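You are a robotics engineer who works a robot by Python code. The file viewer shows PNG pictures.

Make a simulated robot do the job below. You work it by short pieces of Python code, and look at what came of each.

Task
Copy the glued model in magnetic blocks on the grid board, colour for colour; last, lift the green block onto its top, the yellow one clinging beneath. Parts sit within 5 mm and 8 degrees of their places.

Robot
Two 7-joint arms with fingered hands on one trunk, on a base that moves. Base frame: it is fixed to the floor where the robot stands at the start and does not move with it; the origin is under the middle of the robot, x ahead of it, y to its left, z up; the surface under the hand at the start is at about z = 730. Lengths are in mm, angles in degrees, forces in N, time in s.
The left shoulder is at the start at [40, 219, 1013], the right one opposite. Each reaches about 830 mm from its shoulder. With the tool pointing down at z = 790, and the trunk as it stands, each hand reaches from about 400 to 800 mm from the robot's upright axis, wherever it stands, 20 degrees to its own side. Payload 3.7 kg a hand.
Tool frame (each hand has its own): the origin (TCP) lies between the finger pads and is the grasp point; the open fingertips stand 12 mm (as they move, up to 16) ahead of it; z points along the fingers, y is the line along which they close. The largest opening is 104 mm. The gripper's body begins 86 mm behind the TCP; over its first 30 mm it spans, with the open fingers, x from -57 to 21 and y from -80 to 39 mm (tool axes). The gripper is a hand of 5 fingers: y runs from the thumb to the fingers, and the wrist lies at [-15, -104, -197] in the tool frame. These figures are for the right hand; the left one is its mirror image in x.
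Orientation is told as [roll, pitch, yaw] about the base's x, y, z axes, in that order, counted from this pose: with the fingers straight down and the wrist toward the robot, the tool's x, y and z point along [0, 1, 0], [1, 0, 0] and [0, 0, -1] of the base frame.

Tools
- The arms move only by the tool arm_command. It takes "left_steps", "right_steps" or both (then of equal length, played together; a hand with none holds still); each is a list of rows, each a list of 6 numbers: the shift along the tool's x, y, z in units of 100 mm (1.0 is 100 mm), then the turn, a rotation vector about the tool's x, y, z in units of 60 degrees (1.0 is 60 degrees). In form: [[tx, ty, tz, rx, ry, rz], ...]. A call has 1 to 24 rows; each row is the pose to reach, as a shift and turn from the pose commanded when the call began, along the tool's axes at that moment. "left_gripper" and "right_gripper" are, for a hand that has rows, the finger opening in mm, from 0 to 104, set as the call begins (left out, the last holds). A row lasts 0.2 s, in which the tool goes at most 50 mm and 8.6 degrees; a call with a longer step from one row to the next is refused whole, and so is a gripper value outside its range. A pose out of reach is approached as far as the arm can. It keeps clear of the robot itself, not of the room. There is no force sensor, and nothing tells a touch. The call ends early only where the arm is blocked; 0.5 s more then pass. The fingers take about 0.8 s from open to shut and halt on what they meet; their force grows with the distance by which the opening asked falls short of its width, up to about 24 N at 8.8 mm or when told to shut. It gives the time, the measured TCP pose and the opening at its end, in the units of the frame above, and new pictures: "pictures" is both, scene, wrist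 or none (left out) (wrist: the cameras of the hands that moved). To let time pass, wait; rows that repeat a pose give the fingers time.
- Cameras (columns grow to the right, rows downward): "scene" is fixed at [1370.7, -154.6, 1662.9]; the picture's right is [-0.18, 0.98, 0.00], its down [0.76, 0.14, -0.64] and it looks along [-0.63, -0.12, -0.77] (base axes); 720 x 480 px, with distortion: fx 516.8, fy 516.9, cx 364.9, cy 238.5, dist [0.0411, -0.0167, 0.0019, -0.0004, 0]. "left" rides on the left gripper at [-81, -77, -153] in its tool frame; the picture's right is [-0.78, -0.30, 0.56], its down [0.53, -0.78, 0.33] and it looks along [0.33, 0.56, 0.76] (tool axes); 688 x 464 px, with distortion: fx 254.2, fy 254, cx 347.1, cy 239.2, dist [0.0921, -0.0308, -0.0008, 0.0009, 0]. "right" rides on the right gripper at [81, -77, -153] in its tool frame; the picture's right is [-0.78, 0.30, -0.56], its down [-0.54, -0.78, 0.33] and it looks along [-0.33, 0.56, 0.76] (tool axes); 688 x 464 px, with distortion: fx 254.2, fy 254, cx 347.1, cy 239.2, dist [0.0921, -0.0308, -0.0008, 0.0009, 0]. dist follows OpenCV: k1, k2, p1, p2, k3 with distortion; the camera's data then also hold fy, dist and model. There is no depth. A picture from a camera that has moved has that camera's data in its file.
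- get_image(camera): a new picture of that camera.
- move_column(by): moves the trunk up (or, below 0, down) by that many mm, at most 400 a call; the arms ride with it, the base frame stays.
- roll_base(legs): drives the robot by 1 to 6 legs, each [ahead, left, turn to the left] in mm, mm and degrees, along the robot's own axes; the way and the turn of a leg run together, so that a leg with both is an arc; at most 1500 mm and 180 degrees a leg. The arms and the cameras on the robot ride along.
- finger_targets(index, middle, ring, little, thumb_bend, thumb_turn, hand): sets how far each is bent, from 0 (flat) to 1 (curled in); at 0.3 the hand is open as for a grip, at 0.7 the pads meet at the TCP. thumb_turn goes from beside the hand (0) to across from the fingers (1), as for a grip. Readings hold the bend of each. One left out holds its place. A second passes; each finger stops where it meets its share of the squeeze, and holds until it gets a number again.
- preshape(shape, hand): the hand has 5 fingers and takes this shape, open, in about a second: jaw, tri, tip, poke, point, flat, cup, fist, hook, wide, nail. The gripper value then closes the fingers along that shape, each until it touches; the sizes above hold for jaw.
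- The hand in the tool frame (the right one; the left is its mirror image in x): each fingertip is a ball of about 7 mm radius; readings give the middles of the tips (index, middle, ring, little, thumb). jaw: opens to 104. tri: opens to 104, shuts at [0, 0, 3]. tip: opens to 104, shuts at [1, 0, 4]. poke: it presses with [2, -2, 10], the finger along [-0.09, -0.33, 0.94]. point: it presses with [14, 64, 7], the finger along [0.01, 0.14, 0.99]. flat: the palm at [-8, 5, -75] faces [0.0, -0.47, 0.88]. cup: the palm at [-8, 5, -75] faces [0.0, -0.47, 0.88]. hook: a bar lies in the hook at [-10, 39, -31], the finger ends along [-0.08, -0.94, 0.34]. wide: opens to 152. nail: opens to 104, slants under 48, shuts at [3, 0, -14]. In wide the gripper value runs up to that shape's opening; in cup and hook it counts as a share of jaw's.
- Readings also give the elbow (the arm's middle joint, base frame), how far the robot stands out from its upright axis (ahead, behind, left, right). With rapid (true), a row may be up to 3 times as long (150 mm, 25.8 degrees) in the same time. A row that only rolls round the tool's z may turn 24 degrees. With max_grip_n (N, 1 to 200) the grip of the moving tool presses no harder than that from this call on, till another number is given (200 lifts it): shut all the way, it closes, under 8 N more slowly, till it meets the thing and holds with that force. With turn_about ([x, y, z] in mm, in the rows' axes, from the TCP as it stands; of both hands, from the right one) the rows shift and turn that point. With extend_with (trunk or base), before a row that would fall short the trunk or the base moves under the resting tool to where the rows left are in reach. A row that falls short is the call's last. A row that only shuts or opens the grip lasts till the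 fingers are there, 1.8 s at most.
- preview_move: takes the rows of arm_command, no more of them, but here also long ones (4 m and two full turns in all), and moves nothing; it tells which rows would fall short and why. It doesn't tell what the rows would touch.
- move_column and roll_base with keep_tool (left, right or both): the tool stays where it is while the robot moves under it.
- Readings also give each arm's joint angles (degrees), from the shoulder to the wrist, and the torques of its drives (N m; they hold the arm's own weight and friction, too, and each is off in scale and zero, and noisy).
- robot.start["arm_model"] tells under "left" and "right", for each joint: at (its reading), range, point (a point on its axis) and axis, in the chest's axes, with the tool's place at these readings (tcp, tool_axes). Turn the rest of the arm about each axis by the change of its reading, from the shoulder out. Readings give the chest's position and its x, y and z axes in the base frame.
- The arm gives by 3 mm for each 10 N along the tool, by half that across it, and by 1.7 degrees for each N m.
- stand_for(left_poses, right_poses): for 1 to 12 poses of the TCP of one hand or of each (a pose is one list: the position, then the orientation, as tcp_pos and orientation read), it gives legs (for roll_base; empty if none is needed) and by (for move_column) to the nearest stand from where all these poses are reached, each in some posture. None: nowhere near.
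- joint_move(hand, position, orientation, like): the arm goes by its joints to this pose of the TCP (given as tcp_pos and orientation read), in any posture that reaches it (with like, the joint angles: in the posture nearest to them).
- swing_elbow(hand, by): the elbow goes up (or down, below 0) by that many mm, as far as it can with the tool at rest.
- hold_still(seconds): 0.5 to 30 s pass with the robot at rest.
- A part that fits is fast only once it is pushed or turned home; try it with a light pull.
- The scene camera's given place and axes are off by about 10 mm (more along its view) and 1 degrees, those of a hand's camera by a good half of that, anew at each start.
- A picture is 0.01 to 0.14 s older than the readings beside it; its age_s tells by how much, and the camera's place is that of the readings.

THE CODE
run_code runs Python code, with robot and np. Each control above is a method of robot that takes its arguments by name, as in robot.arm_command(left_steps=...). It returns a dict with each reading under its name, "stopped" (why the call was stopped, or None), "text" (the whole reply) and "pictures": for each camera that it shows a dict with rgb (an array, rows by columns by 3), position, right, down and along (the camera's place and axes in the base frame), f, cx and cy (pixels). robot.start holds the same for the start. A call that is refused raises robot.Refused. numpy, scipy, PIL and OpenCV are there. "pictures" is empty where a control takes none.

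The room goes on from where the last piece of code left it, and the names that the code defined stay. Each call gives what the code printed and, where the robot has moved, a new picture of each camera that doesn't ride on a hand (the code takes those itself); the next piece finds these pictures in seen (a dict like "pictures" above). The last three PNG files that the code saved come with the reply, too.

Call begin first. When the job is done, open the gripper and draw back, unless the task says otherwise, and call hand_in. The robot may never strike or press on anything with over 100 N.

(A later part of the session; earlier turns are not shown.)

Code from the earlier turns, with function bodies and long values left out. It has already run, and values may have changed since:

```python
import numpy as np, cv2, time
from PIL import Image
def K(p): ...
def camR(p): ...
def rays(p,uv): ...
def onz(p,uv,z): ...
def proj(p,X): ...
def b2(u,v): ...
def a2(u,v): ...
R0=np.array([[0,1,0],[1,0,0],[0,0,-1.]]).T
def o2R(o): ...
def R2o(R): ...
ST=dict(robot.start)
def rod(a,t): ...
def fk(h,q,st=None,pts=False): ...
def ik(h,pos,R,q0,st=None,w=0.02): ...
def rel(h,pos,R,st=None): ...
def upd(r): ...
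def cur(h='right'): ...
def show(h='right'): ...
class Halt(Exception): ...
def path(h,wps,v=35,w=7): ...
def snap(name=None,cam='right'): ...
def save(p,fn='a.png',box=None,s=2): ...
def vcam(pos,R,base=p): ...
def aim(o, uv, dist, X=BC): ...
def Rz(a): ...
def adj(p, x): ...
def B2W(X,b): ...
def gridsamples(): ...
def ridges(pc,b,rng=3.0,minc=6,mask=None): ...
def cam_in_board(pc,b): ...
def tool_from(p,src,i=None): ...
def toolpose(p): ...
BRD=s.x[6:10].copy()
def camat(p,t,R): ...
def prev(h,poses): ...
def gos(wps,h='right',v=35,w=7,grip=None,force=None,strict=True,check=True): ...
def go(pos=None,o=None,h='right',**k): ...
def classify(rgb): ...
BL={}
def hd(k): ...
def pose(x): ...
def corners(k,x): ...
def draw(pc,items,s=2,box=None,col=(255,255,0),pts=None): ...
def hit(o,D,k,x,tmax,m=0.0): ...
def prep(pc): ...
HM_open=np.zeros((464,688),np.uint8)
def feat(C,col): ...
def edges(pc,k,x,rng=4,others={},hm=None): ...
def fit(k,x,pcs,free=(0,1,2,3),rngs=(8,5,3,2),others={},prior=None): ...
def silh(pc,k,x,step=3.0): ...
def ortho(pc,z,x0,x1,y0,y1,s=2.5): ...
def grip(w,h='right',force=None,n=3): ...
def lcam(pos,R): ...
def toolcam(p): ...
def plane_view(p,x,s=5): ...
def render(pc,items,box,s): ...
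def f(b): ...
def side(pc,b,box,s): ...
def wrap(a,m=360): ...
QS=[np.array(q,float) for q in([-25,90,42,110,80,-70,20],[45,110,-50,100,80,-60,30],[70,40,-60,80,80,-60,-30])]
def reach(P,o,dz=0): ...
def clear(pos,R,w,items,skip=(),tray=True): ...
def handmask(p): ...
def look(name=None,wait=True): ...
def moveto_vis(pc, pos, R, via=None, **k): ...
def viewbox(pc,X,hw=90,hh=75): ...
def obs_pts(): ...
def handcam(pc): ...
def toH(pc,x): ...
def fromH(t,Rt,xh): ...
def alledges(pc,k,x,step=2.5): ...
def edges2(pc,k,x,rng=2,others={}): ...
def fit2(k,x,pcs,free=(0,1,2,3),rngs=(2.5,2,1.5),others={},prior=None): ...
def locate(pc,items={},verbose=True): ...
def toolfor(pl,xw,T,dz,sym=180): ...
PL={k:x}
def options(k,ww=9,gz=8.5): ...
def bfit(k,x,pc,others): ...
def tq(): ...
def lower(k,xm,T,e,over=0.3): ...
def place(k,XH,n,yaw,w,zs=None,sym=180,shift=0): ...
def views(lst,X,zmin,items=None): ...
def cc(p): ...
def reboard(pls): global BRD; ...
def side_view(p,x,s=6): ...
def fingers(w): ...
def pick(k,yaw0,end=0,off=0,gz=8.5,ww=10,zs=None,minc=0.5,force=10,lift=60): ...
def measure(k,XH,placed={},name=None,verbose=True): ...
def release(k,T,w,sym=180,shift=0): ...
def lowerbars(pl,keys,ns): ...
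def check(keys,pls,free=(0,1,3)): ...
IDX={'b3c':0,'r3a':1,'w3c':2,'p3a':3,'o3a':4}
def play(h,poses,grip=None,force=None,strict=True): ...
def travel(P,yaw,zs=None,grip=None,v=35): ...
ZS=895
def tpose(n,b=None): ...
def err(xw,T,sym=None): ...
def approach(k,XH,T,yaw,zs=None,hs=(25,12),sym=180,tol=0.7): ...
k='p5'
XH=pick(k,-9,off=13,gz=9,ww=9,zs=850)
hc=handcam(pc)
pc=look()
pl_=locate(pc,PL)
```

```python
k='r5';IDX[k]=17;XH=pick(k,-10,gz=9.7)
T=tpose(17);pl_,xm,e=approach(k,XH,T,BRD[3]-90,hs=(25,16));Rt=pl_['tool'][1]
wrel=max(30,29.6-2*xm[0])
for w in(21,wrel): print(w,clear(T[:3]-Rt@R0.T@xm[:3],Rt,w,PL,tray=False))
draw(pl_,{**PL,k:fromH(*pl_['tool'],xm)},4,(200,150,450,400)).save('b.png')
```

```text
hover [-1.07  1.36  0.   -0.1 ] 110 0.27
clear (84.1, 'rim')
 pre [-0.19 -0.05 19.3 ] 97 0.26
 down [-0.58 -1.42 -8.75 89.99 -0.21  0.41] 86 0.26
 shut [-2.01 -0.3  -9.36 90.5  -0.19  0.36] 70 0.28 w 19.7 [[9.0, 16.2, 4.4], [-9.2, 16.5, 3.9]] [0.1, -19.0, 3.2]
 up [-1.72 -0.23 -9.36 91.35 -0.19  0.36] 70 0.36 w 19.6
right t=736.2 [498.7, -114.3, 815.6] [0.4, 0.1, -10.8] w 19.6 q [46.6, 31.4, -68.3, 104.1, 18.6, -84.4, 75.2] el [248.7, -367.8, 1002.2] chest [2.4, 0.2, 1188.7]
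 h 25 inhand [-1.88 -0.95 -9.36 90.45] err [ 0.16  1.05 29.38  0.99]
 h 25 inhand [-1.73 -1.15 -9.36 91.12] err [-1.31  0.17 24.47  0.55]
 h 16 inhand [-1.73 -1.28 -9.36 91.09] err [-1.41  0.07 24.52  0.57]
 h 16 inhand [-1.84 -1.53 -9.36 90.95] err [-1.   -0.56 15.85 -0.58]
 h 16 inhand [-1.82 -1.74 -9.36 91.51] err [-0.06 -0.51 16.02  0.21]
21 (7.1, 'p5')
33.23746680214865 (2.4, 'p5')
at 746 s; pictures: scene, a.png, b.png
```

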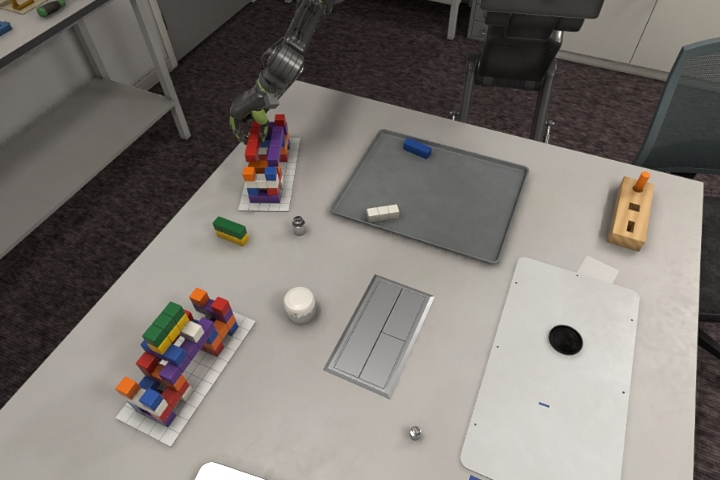

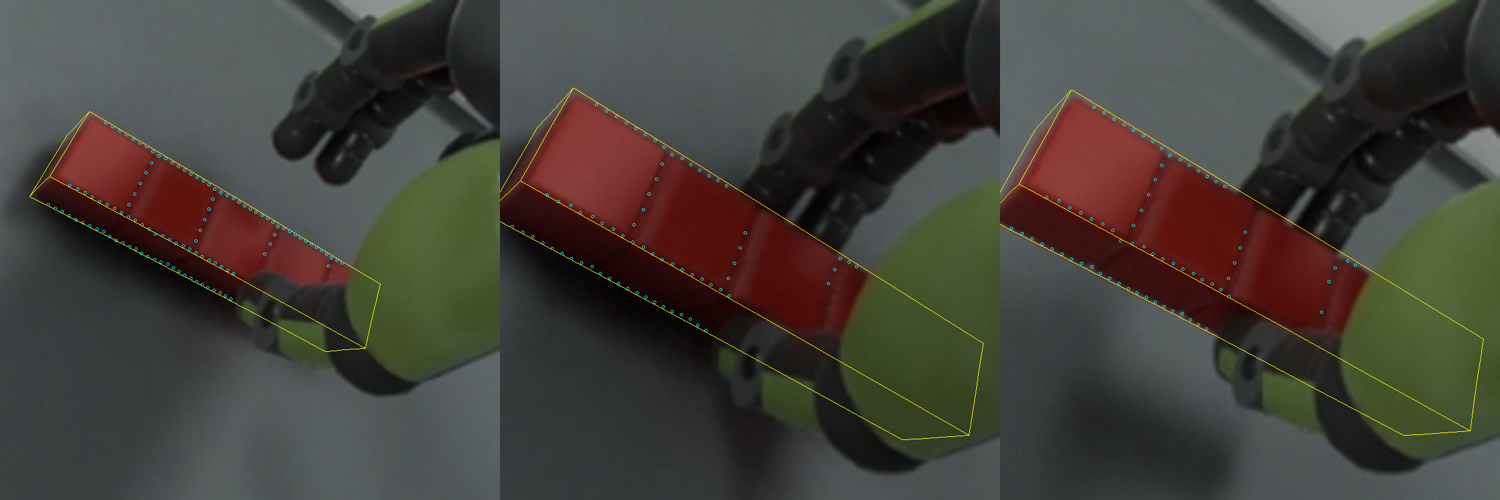

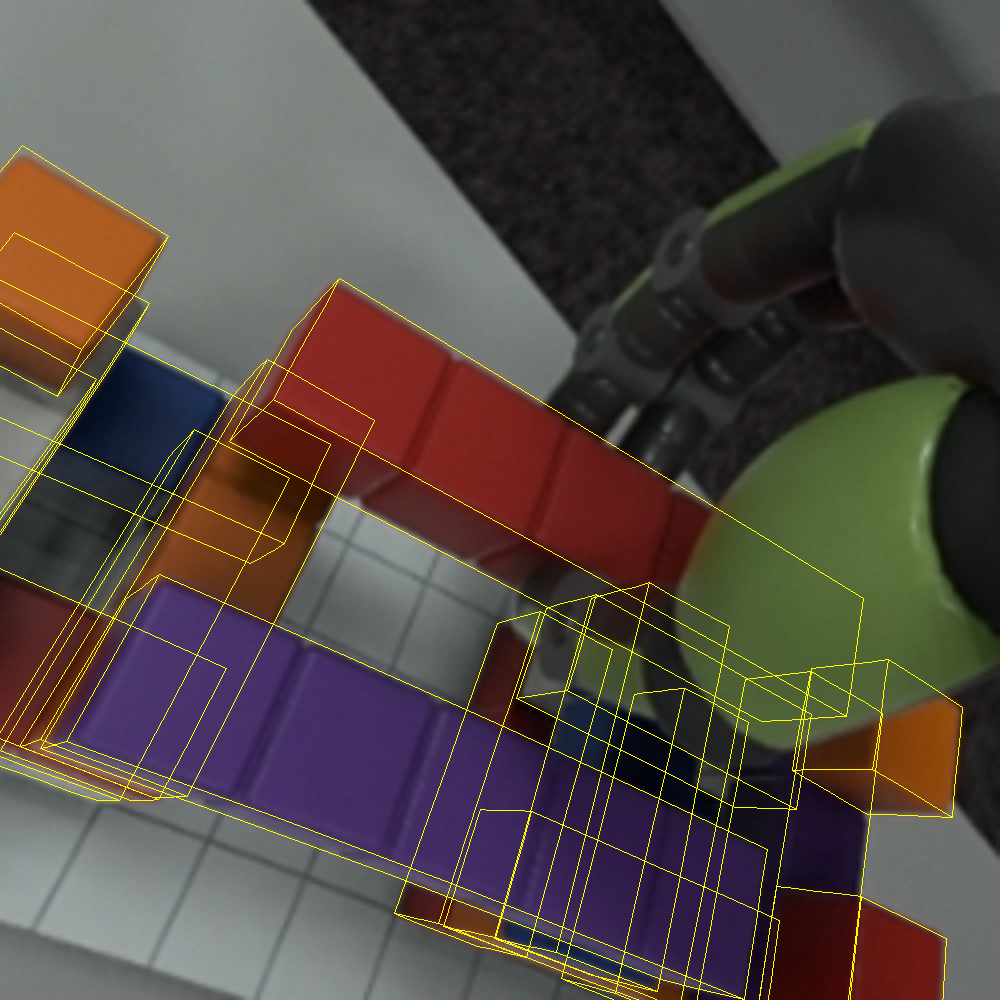

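```python
def finish(k,xm,T,e,w):
    p0,_=cur();go(p0+Rz(BRD[3])@(-e[:3]*[.4,.4,1])+[0,0,5],v=3);pl,xh,xw=measure(k,xm,PL,verbose=False);e=err(xw,T);print(' 5mm',xh[:4],e)
    if np.abs(e[:2]).max()>1.0:
        p0,_=cur();go(p0+Rz(BRD[3])@(-e[:3]*[.7,.7,0]),v=3);pl,xh,xw=measure(k,xm,PL,verbose=False);e=err(xw,T);print(' 5mm',xh[:4],e)
    pl,xh,e=lower(k,xm,T,e)
    if e[2]>1.2: pl,xh,e=lower(k,xm,T,e*[0,0,1,0])
    if np.abs(e[:3]).max()>2.5: measure.im.save('b.png');raise Halt('set')
    release(k,T,w)
finish(k,xm,T,e,33)
pc=look();pl_=locate(pc,PL);check(['p5','r5','o1b','b1'],[pl_])
```

```text
5mm [-1.81 -1.64 -9.36 92.33] [0.66 0.54 5.23 1.42]
 set: inhand [-1.76 -1.53 -9.36 91.53] err [ 0.48 -0.07  0.04  0.61] tq [ 9.53 10.98  5.1   1.25 -0.63  0.04 -0.01]
 open [0.67 0.33 0.   0.35] 97 0.48 w 33.7 boardoff [ 0.01 -1.01] [-0.03 -0.94]
 placed r5 [1.44 0.4  0.   0.37] 113 0.42 boardoff [ 0.29 -0.38]
locate 42 [ 0.31 -0.37  0.11 -0.08 -0.01  0.08] 0.06
    p5 [-0.73 -0.54  0.    1.13] 75 0.35
    r5 [1.42 0.38 0.   0.36] 114 0.4
    o1b [0.22 0.45 0.   0.42] 34 0.22
    b1 [-1.72  1.65  0.    2.68] 16 0.03
at 754 s; pictures: scene, b.png
```

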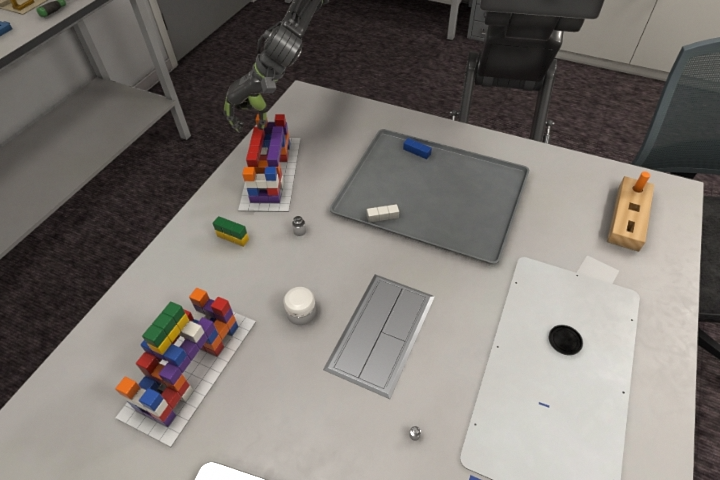

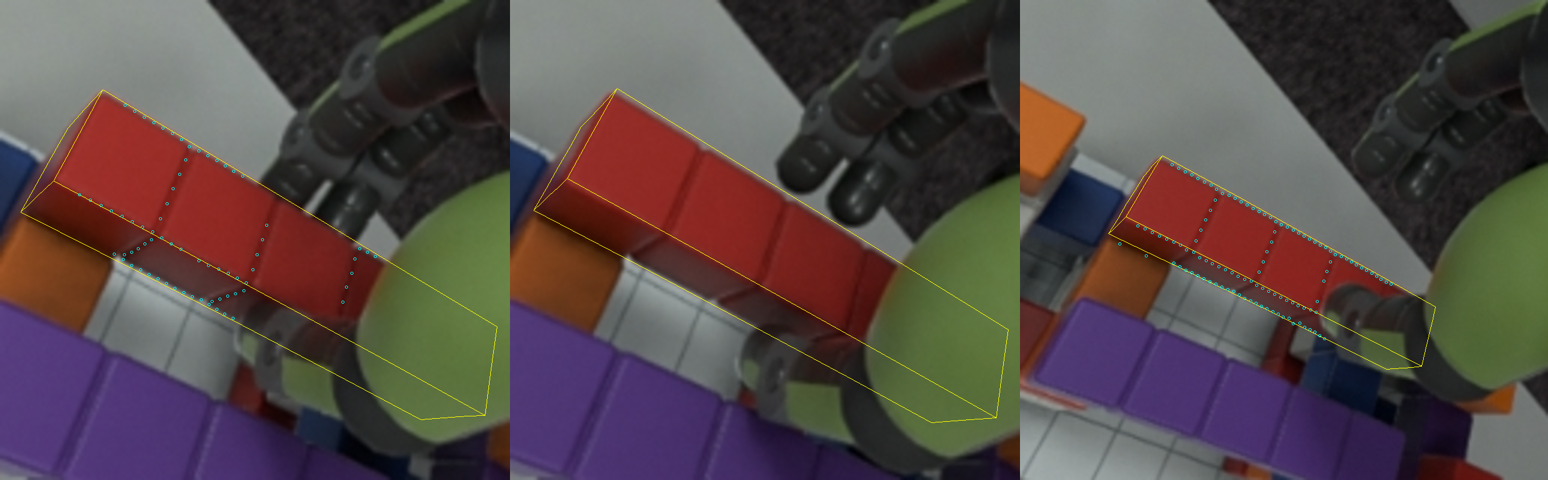

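```python
ZS=920
k='w3b';IDX[k]=18;XH=pick(k,22,gz=9,off=0);place(k,XH,18,BRD[3],38);show()
```

```text
hover [ 0.41 -0.1   0.    0.19] 104 0.28
clear (5.9, 'rim')
 pre [ 1.    0.78 18.83] 96 0.32
 down [-0.2   0.55 -8.97 90.36  0.43  0.06] 87 0.34
 shut [-1.47  0.37 -8.85 91.45  0.43  0.06] 69 0.34 w 20.6 [[9.2, 17.5, 3.4], [-9.0, 16.6, 3.4]] [0.1, -19.0, 3.3]
 up [-1.78  0.42 -8.85 91.06  0.43  0.06] 62 0.35 w 20.6
right t=769.6 [554.9, -300.8, 816.1] [0.0, -0.4, 22.0] w 20.6 q [42.9, 52.3, -52.7, 85.6, 61.0, -47.8, 4.3] el [189.5, -460.9, 1045.9] chest [2.3, -0.6, 1189.1]
 h 25 inhand [-1.79  0.45 -8.85 91.26] err [ 0.26 -0.92 29.36  1.28]
 h 25 inhand [-1.79  0.47 -8.85 91.26] err [-0.25  0.17 24.5  -0.19]
 h 12 inhand [-1.79  0.47 -8.85 91.29] err [-0.2   0.15 24.62 -0.16]
 h 12 inhand [-1.87  0.94 -8.85 89.64] err [ 0.23  0.61 13.06 -0.52]
 clear (10.0, 'r5')
 5mm [-1.79  0.75 -8.85 90.41] [-0.44  0.19  4.92 -0.97]
 set: inhand [-1.52  0.28 -8.85 91.96] err [0.23 0.   0.65 0.56] tq [ 6.3  13.69  5.43 -0.37  0.2   0.42 -0.03]
 open [ 0.31 -0.08  0.    0.62] 98 0.31 w 39.0 boardoff [0.21 0.06] [0.57 0.12]
 placed w3b [ 0.19 -0.18  0.    0.45] 107 0.29 boardoff [ 0.58 -0.34]
right t=786.2 [431.9, -617.0, 910.0] [0.1, 0.2, 8.2] w 39.4 q [28.9, 87.7, -41.9, 70.3, 114.8, -45.6, -38.2] el [67.4, -538.3, 1173.1] chest [0.2, -1.2, 1187.2]
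at 786 s; pictures: scene, a.png, b.png
```

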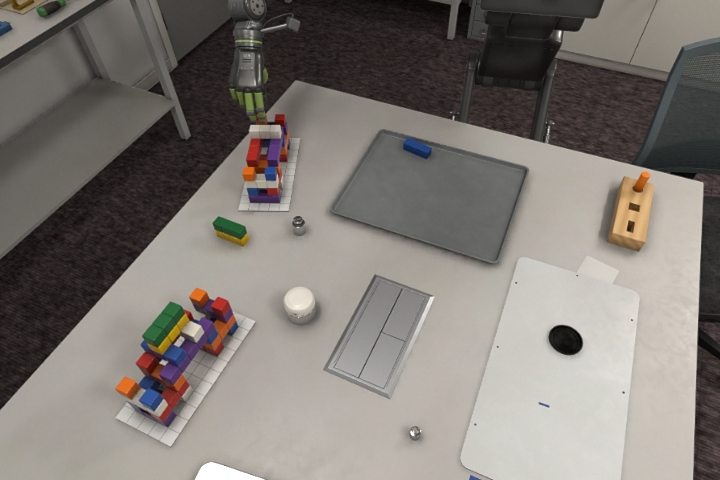

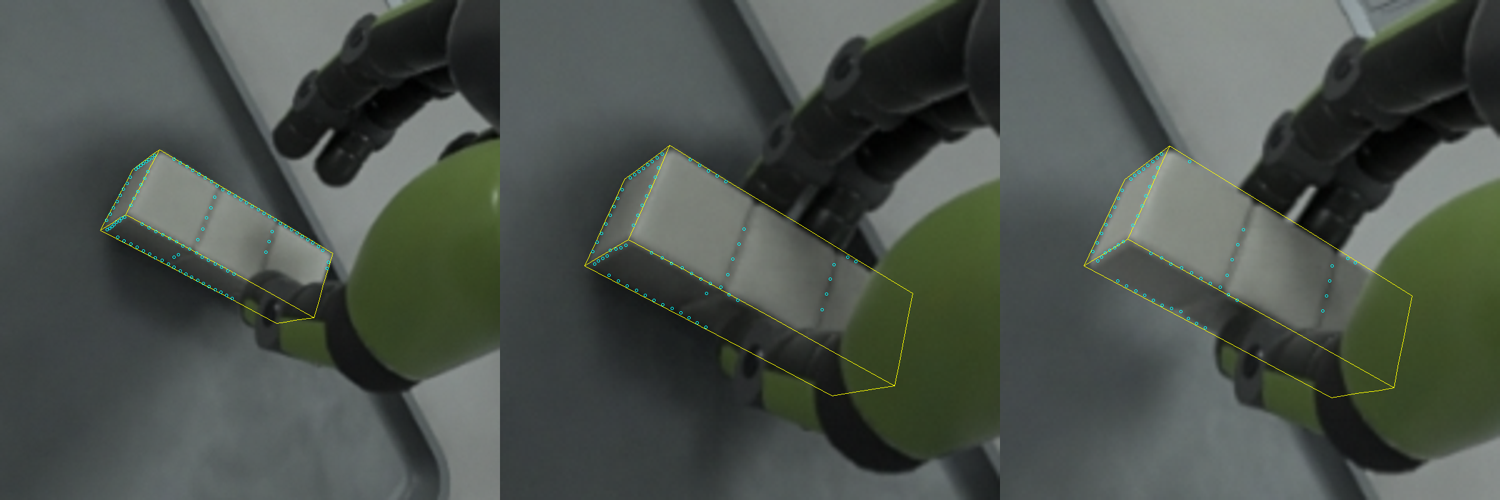

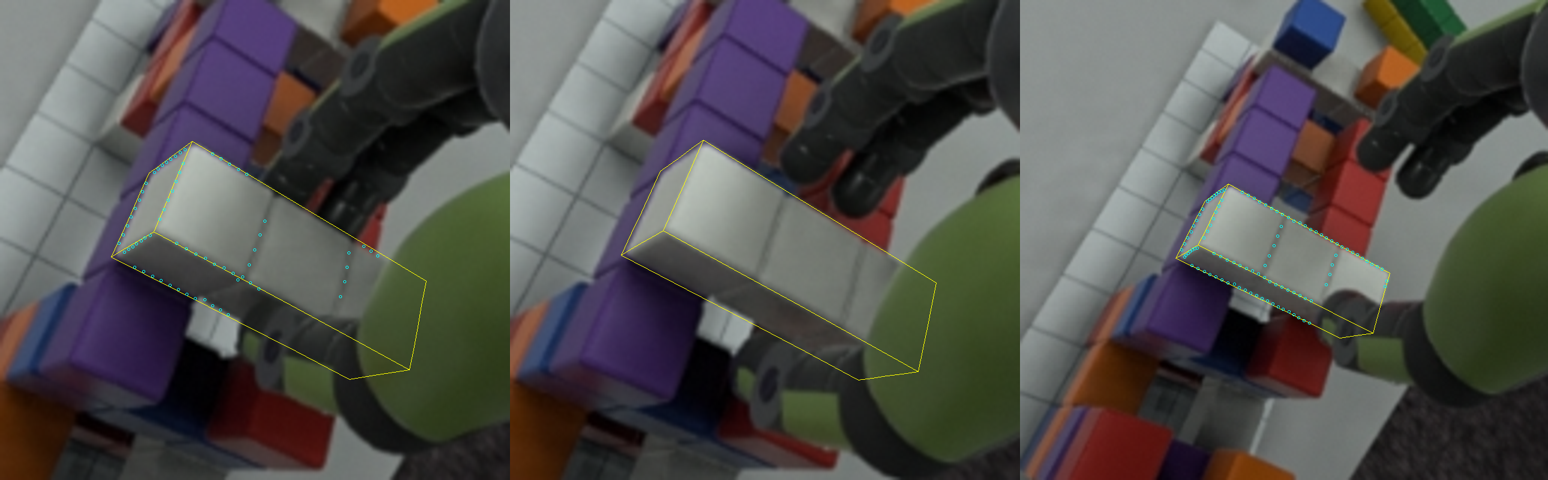

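```python
travel(np.array([400,-380,ZS]),40)
k='b3a';IDX[k]=19;XH=pick(k,67,end=1,ww=12,zs=870)
go((400,-330,880),(0,0,40));place(k,XH,19,BRD[3]-90,88);show()
```

```text
hover [ 0.65 -1.57  0.   -0.39] 126 0.34
clear (23.0, 'rim')
 pre [ 1.19 -0.71 19.42] 131 0.46
 pre [ 0.24 -0.37 19.02] 128 0.46
 down [-0.01 -0.03 -9.82 -0.04 -0.15  0.22] 118 0.41
 shut [ 0.78 -0.1  -9.84  0.19 -0.15  0.19] 95 0.38 w 70.5 [[9.1, 43.3, 4.6], [-9.1, 43.4, 4.4]] [-0.2, -41.9, 2.6]
 up [ 0.77 -0.19 -9.84  0.08 -0.15  0.19] 85 0.37 w 70.5
right t=802.6 [305.1, -247.0, 814.1] [0.1, -0.2, 67.1] w 70.5 q [21.7, 80.6, -55.1, 123.8, 85.8, -35.7, -36.8] el [74.7, -530.2, 1129.3] chest [1.5, -0.8, 1185.3]
 h 25 inhand [-0.34 -0.45 -9.84  0.37] err [ 0.78  0.14 26.85  0.31]
 h 25 inhand [-0.45 -0.47 -9.84  0.5 ] err [ 0.52  0.33 25.48  0.42]
 h 12 inhand [-0.37 -0.47 -9.84  0.44] err [ 0.37  0.12 25.49  0.45]
 h 12 inhand [-0.55 -0.52 -9.84  0.56] err [-0.26 -0.19 12.25  0.03]
 clear (15.8, 'r5')
 5mm [-0.47 -0.02 -9.84 -0.26] [ 0.55 -0.47  4.47 -0.68]
 set: inhand [-0.5  -0.25 -9.84  0.29] err [-1.09 -0.34 -0.01 -0.12] tq [10.24  9.93  5.04  1.69 -0.65  0.06 -0.01]
 open [-1.    0.35  0.   -0.03] 119 0.44 w 89.1 boardoff [-0.6  -1.03] [-0.6  -0.95]
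 placed b3a [-0.96  0.4   0.   -0.16] 136 0.31 boardoff [-0.55 -1.25]
right t=821.3 [479.9, -608.1, 910.5] [0.2, 0.5, -80.8] w 89.1 q [45.6, 65.8, -41.1, 76.4, 35.6, -88.1, 83.3] el [152.4, -505.9, 1102.1] chest [2.7, -1.4, 1189.3]
at 821 s; pictures: scene, a.png, b.png
```

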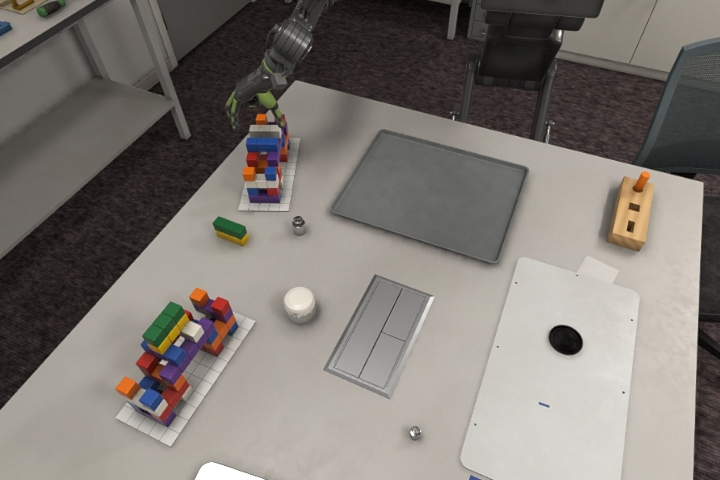

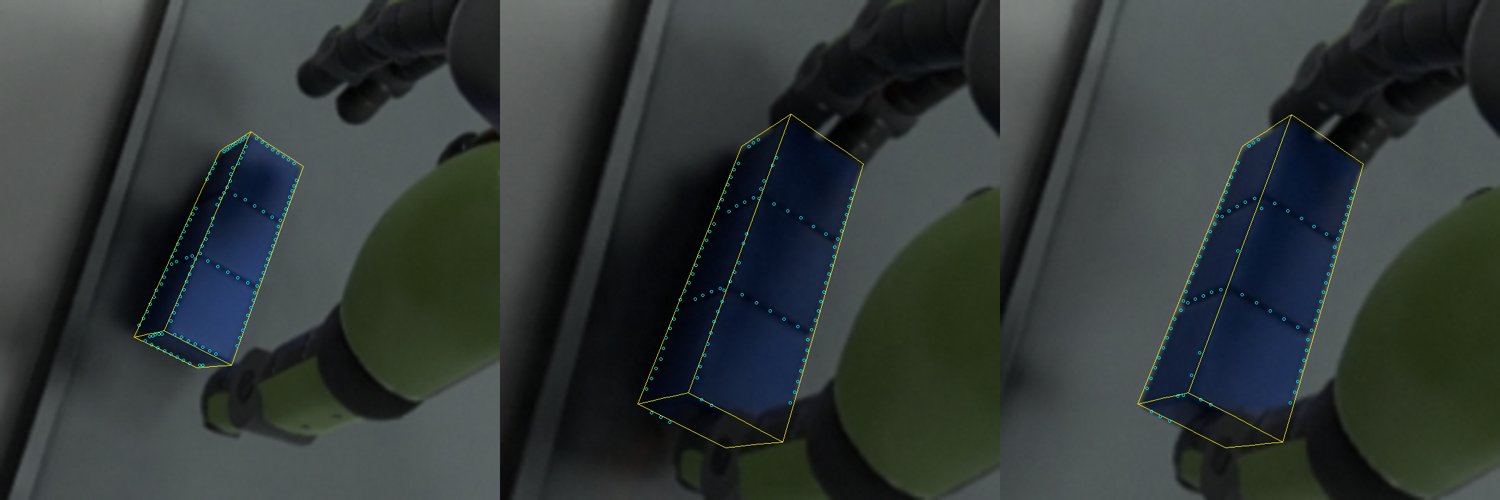

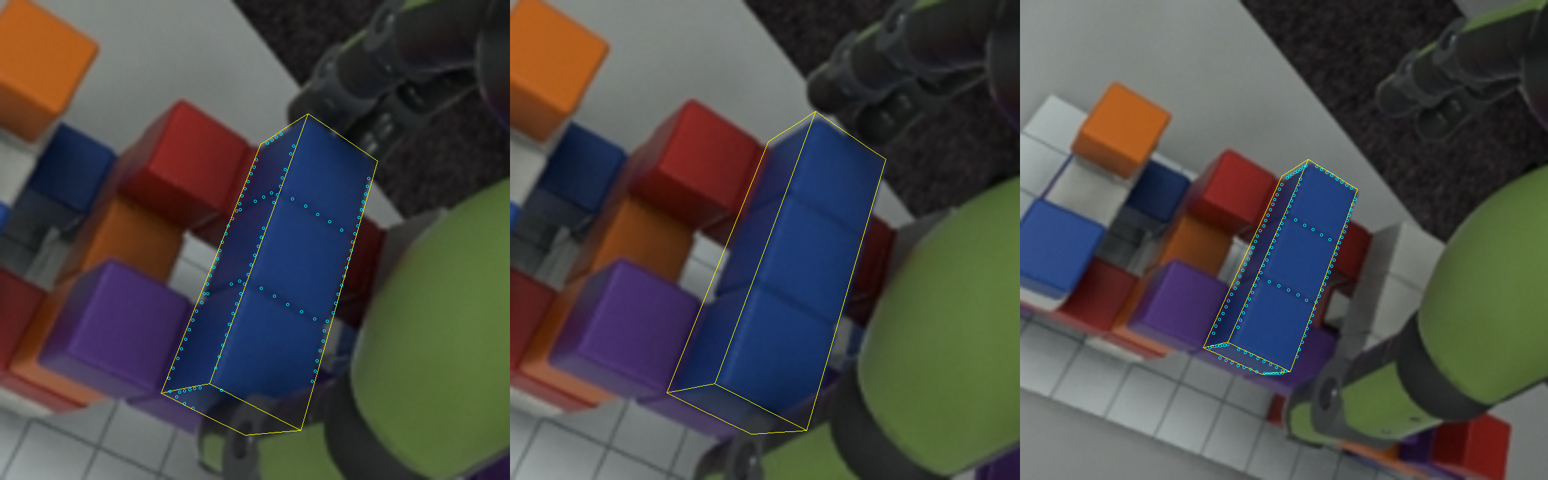

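```python
GP=[cc(n) for n in('b1','cal0','cal1','cal6','cal7')]
for g in GP: g['hm']=HM_open
xg=np.array([690,-632,769,78.]);xy=np.array([690,-632,744,78.])
for rep in range(2):
    xg,n,e=fit('g3',xg,GP,rngs=(12,8,5,3));print(xg,n,e)
xg,n,e=fit2('g3',xg,GP);print(xg,n,e)
xy=xg-[0,0,25,0];xy,n,e=fit2('y3',xy,GP,others={'g3':xg});print(xy,n,e)
Image.fromarray(np.hstack([draw(g,{'g3':xg,'y3':xy},5,viewbox(g,xg[:3],50,50)) for g in GP[1:4]])).save('b.png')
travel(np.array([420,-350,ZS]),30);travel(np.array([330,-200,ZS]),135);show()
pc=look('body1');save(pc,'a.png')
```

```text
[ 685.97 -634.22  766.5    75.73] 206 0.7507567169751582
[ 686.   -634.25  766.48   75.74] 206 0.7166592622225458
[ 685.54 -633.98  767.4    75.63] 597 0.52
[ 685.51 -633.72  743.81   75.71] 382 0.42
right t=829.8 [329.4, -201.6, 920.2] [0.0, -0.1, 135.0] w 89.1 q [49.3, 53.0, -51.0, 110.5, 107.1, -98.1, -81.1] el [199.7, -462.9, 1065.3] chest [2.4, 0.6, 1187.4]
at 830 s; pictures: scene, b.png, a.png
```

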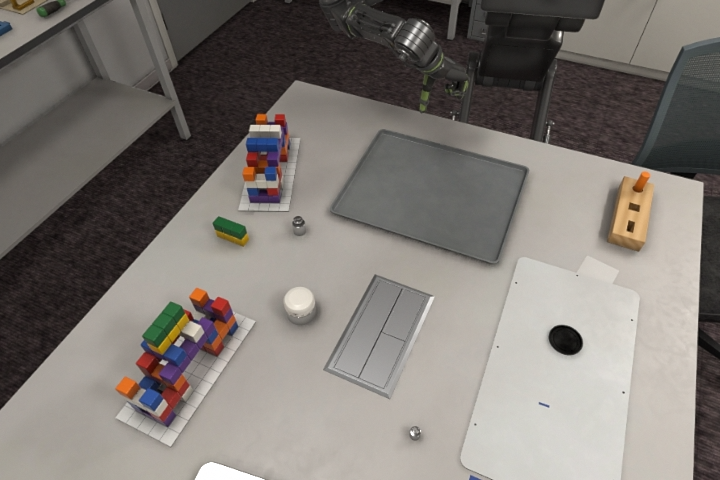

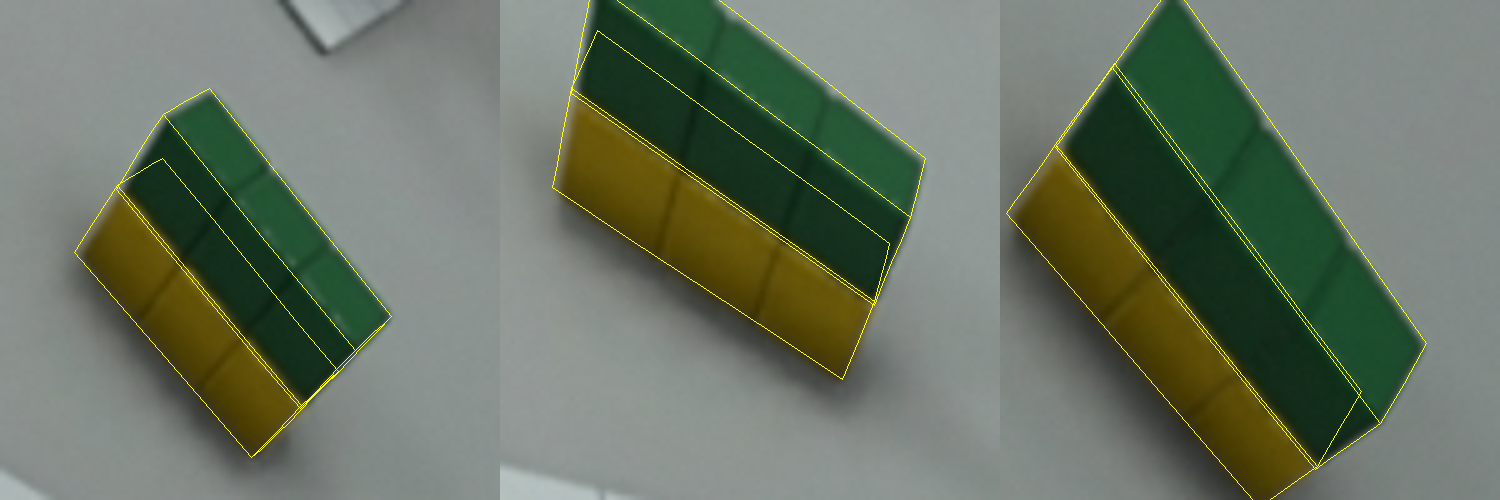

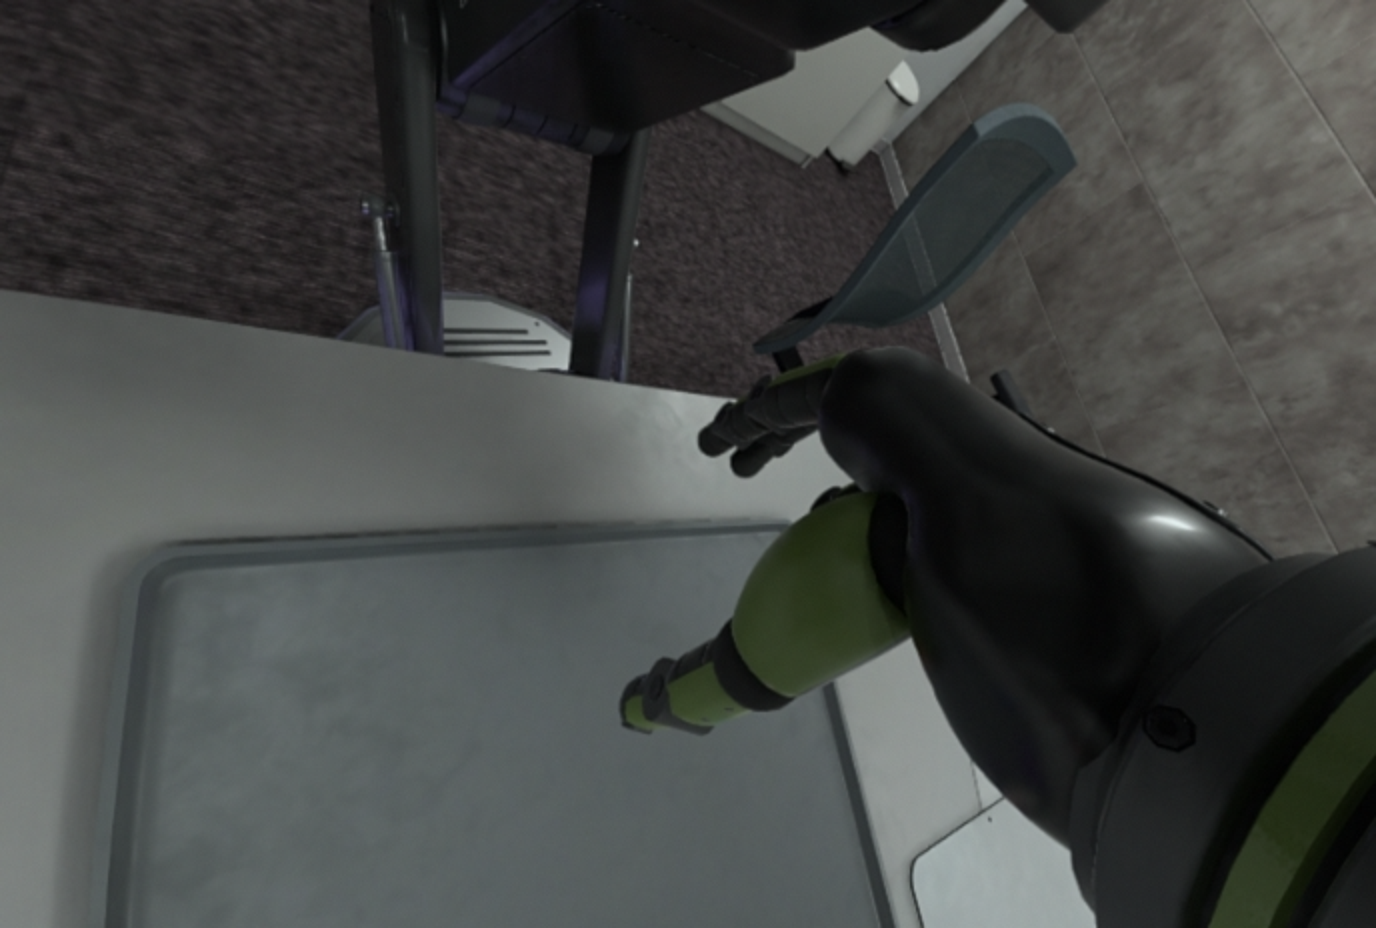

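```python
go((235,-330,900),(0,0,125));show();pc2=look('body2');save(pc2,'a.png')
print(onz(pc,np.array([(0,290),(340,340),(720,398)])/2,731))
sc=snap('sc2','scene');save(sc,'b.png',(420,0,620,160),6)
```

```text
right t=831.8 [233.9, -329.1, 898.3] [-0.4, -0.1, 125.0] w 89.1 q [27.9, 90.5, -47.1, 120.7, 118.3, -78.5, -102.9] el [59.1, -536.5, 1184.1] chest [-0.2, -1.0, 1186.9]
[[ 102.18 -388.62  731.  ]
 [ 129.42 -263.76  731.  ]
 [ 194.79   25.55  731.  ]]
at 832 s; pictures: scene, a.png, b.png
```

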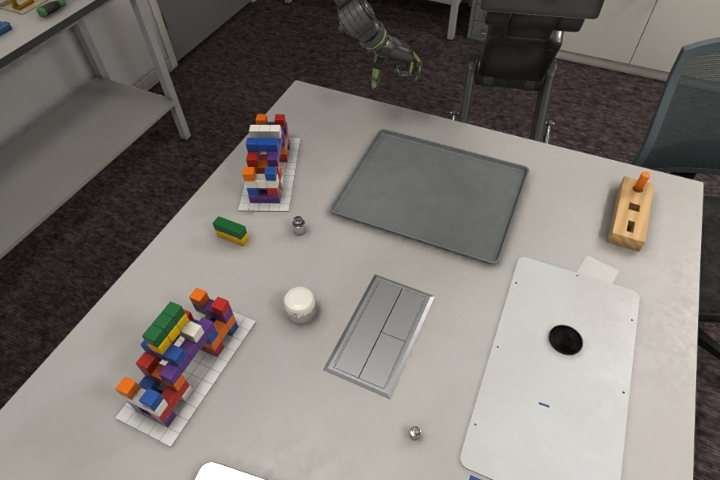

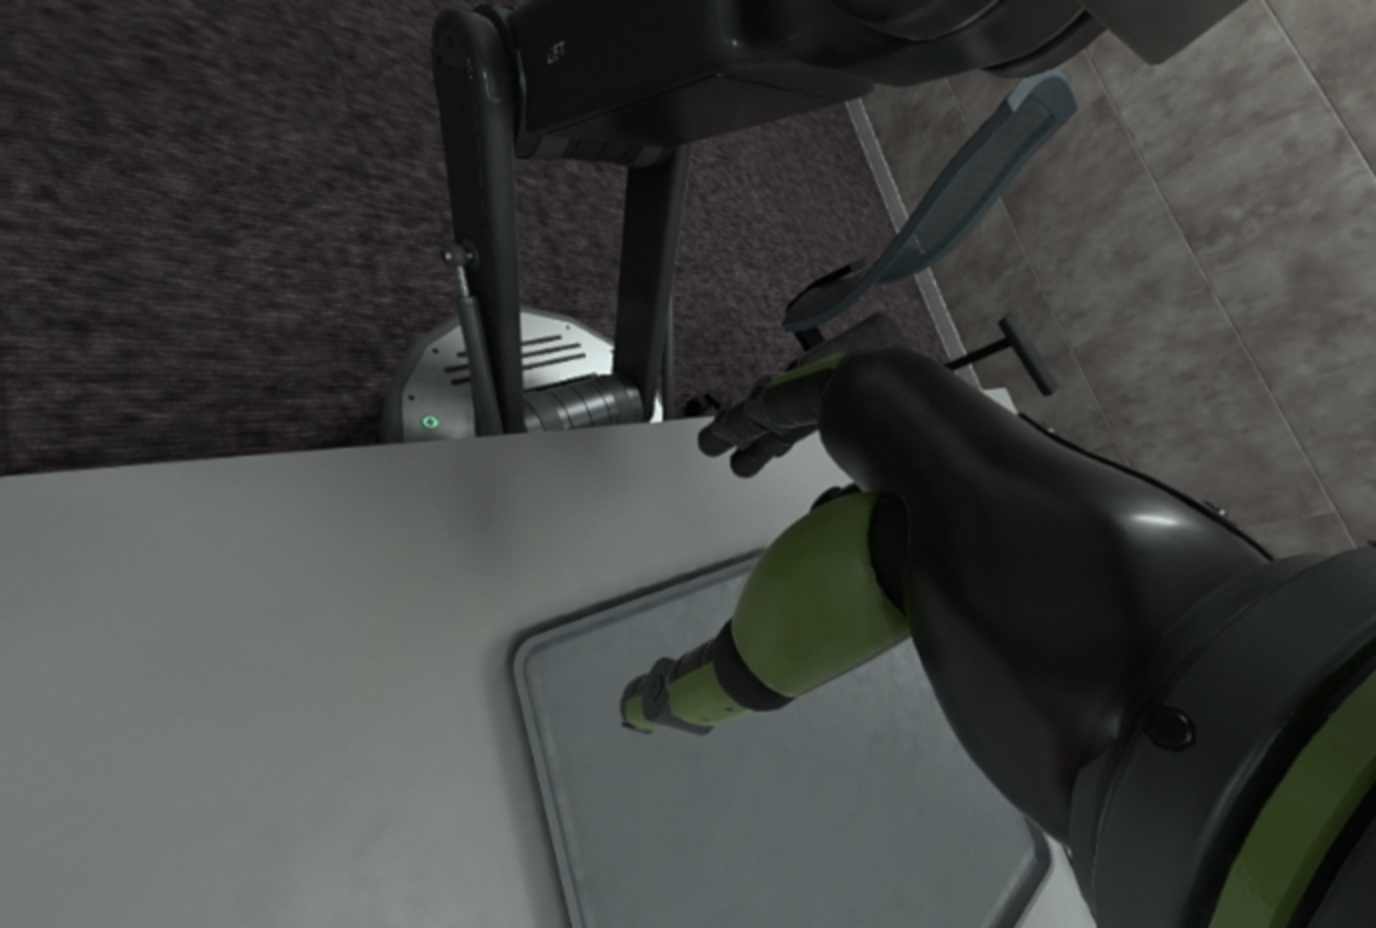

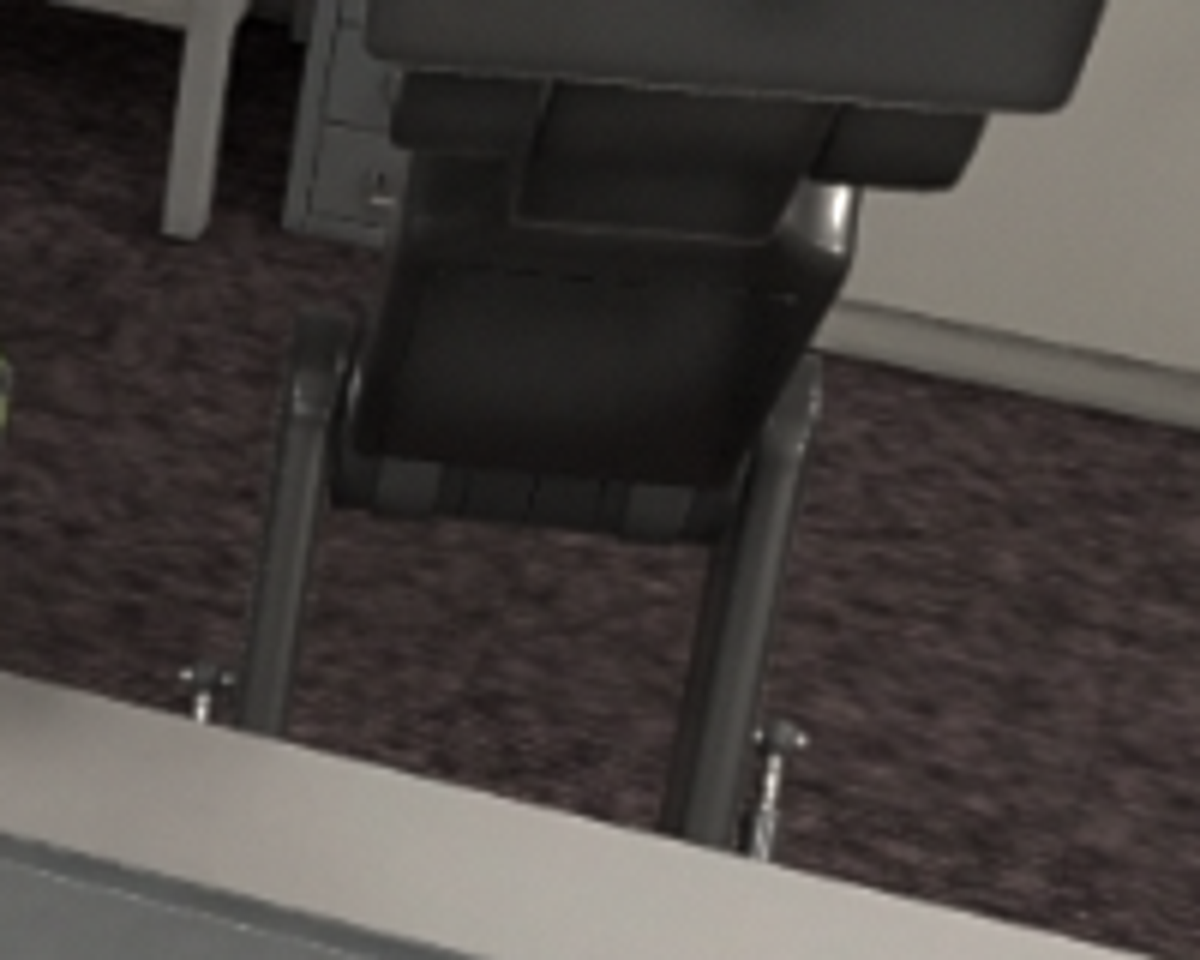

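```python
def tri(obs):
    A=np.zeros((3,3));b=np.zeros(3)
    for p_,uv in obs:
        d=rays(p_,[uv])[0];M=np.eye(3)-np.outer(d,d);A+=M;b+=M@p_['position']
    return np.linalg.solve(A,b)
h=lambda u,v:((u+.5)/2-.5,(v+.5)/2-.5)
print('spring pivot',tri([(pc,h(369,207)),(pc2,h(453,255))]))
print('link2 front corner',tri([(pc,h(597,4)),(pc2,h(718,75))]))
print('link2 left corner',tri([(pc,h(792,70)),(pc2,h(868,95))]))
print('vent',tri([(pc,h(537,324)),(pc2,h(568,327))]))
d=rays(pc2,[h(570,405)])[0];print('low axis',pc2['position']+d*(0-pc2['position'][1])/d[1])
d=rays(pc2,[h(462,45)])[0];print('knee',pc2['position']+d*(-120-pc2['position'][1])/d[1])
d=rays(pc2,[h(1150,62)])[0];print('chest corner at y=+-120',pc2['position']+d*(-120-pc2['position'][1])/d[1],pc2['position']+d*(120-pc2['position'][1])/d[1])
for dx,dy,dz in[(60,-100,0),(80,-80,0),(100,-60,0),(100,-100,0),(100,-100,60),(120,-60,60),(60,-160,0),(80,-140,40)]:
    st=dict(ST);st['chest position']=np.array([dx,dy,1020.+dz]);o=[]
    for P,yw in((xg[:3]+[0,0,9],-14.4),(xg[:3]+[0,0,200],-14.4),(tpose(21)[:3]+[0,0,9],-80.4)):
        q,e=ik('right',P,o2R([0,0,yw]),QS[2],st);o.append((round(e),int(q[3])))
    print(dx,dy,dz,o)
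```

```text
spring pivot [-146.38 -172.07  536.31]
link2 front corner [-55.59 -72.64 853.13]
link2 left corner [-38.18 103.84 876.15]
vent [-187.58  118.72  252.52]
low axis [-18.71   0.   321.02]
knee [-279.87 -120.    660.37]
chest corner at y=+-120 [ 147.55 -120.   1036.63] [  96.2   120.   1026.36]
60 -100 0 [(0, 49), (0, 39), (0, 108)]
80 -80 0 [(0, 51), (0, 43), (0, 110)]
100 -60 0 [(0, 53), (0, 45), (0, 111)]
100 -100 0 [(0, 64), (0, 57), (0, 116)]
100 -100 60 [(0, 60), (0, 62), (0, 118)]
120 -60 60 [(0, 57), (0, 59), (0, 116)]
60 -160 0 [(0, 62), (0, 55), (0, 115)]
80 -140 40 [(0, 63), (0, 62), (0, 119)]
at 832 s; pictures: none, as the robot has not moved
```

```python
go((340,-280,950),(0,0,90));go((430,-330,1070),(0,0,0));show()
upd(robot.move_column(by=-125));show()
r=upd(robot.roll_base(legs=[[70,-85,0]]));print(ST['robot x, y, heading'],r['stopped']);show();show('left')
```

```text
right t=836.8 [430.3, -329.1, 1073.1] [-0.2, -0.2, 0.2] w 89.1 q [55.4, 75.4, -33.3, 124.6, 70.2, -86.2, 41.4] el [126.2, -521.6, 1152.4] chest [1.7, -0.9, 1188.8]
right t=838.9 [430.4, -331.2, 948.0] [-0.2, -0.2, 0.3] w 89.1 q [56.0, 75.8, -34.4, 124.4, 70.4, -85.5, 41.3] el [122.3, -521.7, 1028.5] chest [0.4, 0.2, 1065.0]
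[69.0, -87.4, 0.0] None
right t=840.5 [500.5, -417.6, 946.2] [-0.1, -0.1, 0.3] w 89.1 q [55.8, 75.8, -34.5, 124.5, 70.3, -85.4, 41.3] el [192.2, -607.5, 1027.7] chest [70.3, -86.9, 1065.7]
left t=840.5 [551.6, 169.6, 1101.3] [0.1, 0.4, -0.1] w 103.7 q [125.0, 56.1, -90.4, 102.5, -91.3, 88.4, -133.7] el [270.3, 384.6, 1177.2] chest [70.3, -86.9, 1065.7]
at 841 s; pictures: scene
```

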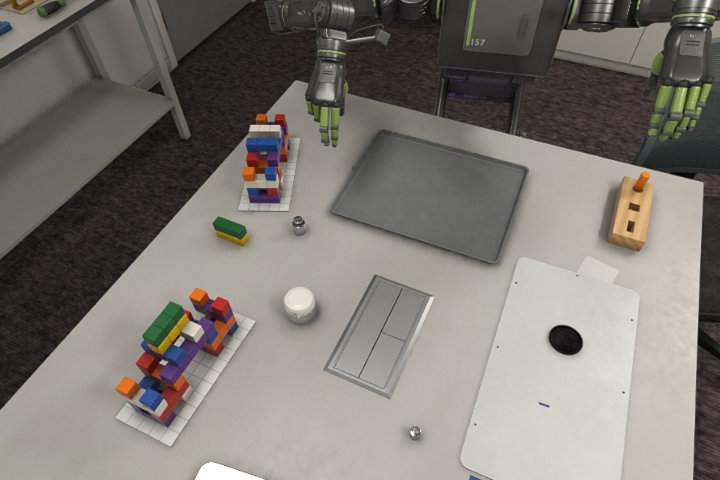

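```python
def armclear():
    # distance of upper arm and forearm axes from the built blocks
    _,_,P=fk('right',ST['right_joint angles'],pts=True);S=np.vstack([np.linspace(P[1],P[3],12),np.linspace(P[3],P[5],12),np.linspace(P[5],P[6],3)]);b=1e9
    for kk,x in PL.items():
        t,Rb=pose(x);b=min(b,np.linalg.norm(np.clip(np.abs((S-t)@Rb)-hd(kk),0,None),axis=1).min())
    return round(b)
def views2(lst):
    out=[]
    for P,o in lst:
        go(P,o);pc=look();out.append(locate(pc,PL));print('   elbow',ST['right_elbow'],armclear())
    return out
V=views2([((480,-500,930),(0,0,-60)),((540,-560,920),(0,0,-95)),((560,-660,920),(0,0,-60)),((520,-700,920),(0,0,-10)),((430,-680,920),(0,0,0))])
reboard(V)
V=[locate(prep(dict(v,**{kk:vv for kk,vv in camat(v,*v['tool0']).items()})),PL,False) for v in V]
check(list(PL),V)
Image.fromarray(np.vstack([np.hstack([draw(v,{},2,viewbox(v,B2W([0,0,70],BRD),150,140)) for v in VV]) for VV in(V[:3],V[2:])])).save('a.png')
```

```text
locate 50 [ 0.03 -0.97  0.1  -0.16 -0.03  0.04] 0.05
   elbow [210.6, -604.0, 1030.8] 235
locate 42 [-0.21 -0.05  0.13 -0.04  0.09 -0.06] 0.11
   elbow [271.9, -576.0, 1083.1] 236
locate 28 [-0.06 -1.23 -0.15 -0.19 -0.02  0.05] 0.06
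   elbow [207.8, -608.9, 1071.5] 215
locate: few 3
   elbow [135.0, -622.3, 1064.1] 221
locate 34 [-0.22 -0.84 -0.04 -0.15  0.03  0.1 ] 0.06
   elbow [50.3, -618.1, 1050.4] 231
board shift [ 0.79  0.52 -0.  ]
locate: few 4
    b3c [-0.74  0.52  0.    0.09] 0 9.0
    r3a [ 0.6  -0.81  0.   -0.35] 60 0.43
    p3a [0.5  0.43 0.   0.17] 105 0.36
    w3c [ 0.21 -0.35  0.    0.29] 62 0.46
    o3a [-1.25  0.66  0.    0.25] 46 0.42
    w3a [-0.99 -0.55  0.    0.58] 19 0.19
    b3b [-0.95  0.01  0.    1.44] 88 0.43
    r3b [-1.47 -0.38  0.   -0.19] 135 0.38
    b3d [-0.1   0.61  0.    2.25] 91 0.45
    p3b [-0.78  0.47  0.    0.38] 22 0.41
    o3b [-0.3  -0.26  0.   -0.33] 144 0.4
    w3d [-3.32  1.98  0.    1.59] 215 0.49
    o1b [ 0.1   0.93  0.   -0.47] 219 0.41
    b1 [-2.11  1.81  0.    2.18] 242 0.39
    r1 [-0.2  -1.5   0.    1.73] 32 0.44
    o1a [ 0.88  0.46  0.   -0.68] 66 0.37
    p5 [-0.82 -0.08  0.    0.47] 286 0.49
    r5 [0.85 0.61 0.   0.32] 308 0.44
    w3b [0.29 0.1  0.   0.04] 270 0.45
    b3a [-1.1   0.35  0.   -0.15] 458 0.49
at 852 s; pictures: scene, a.png
```

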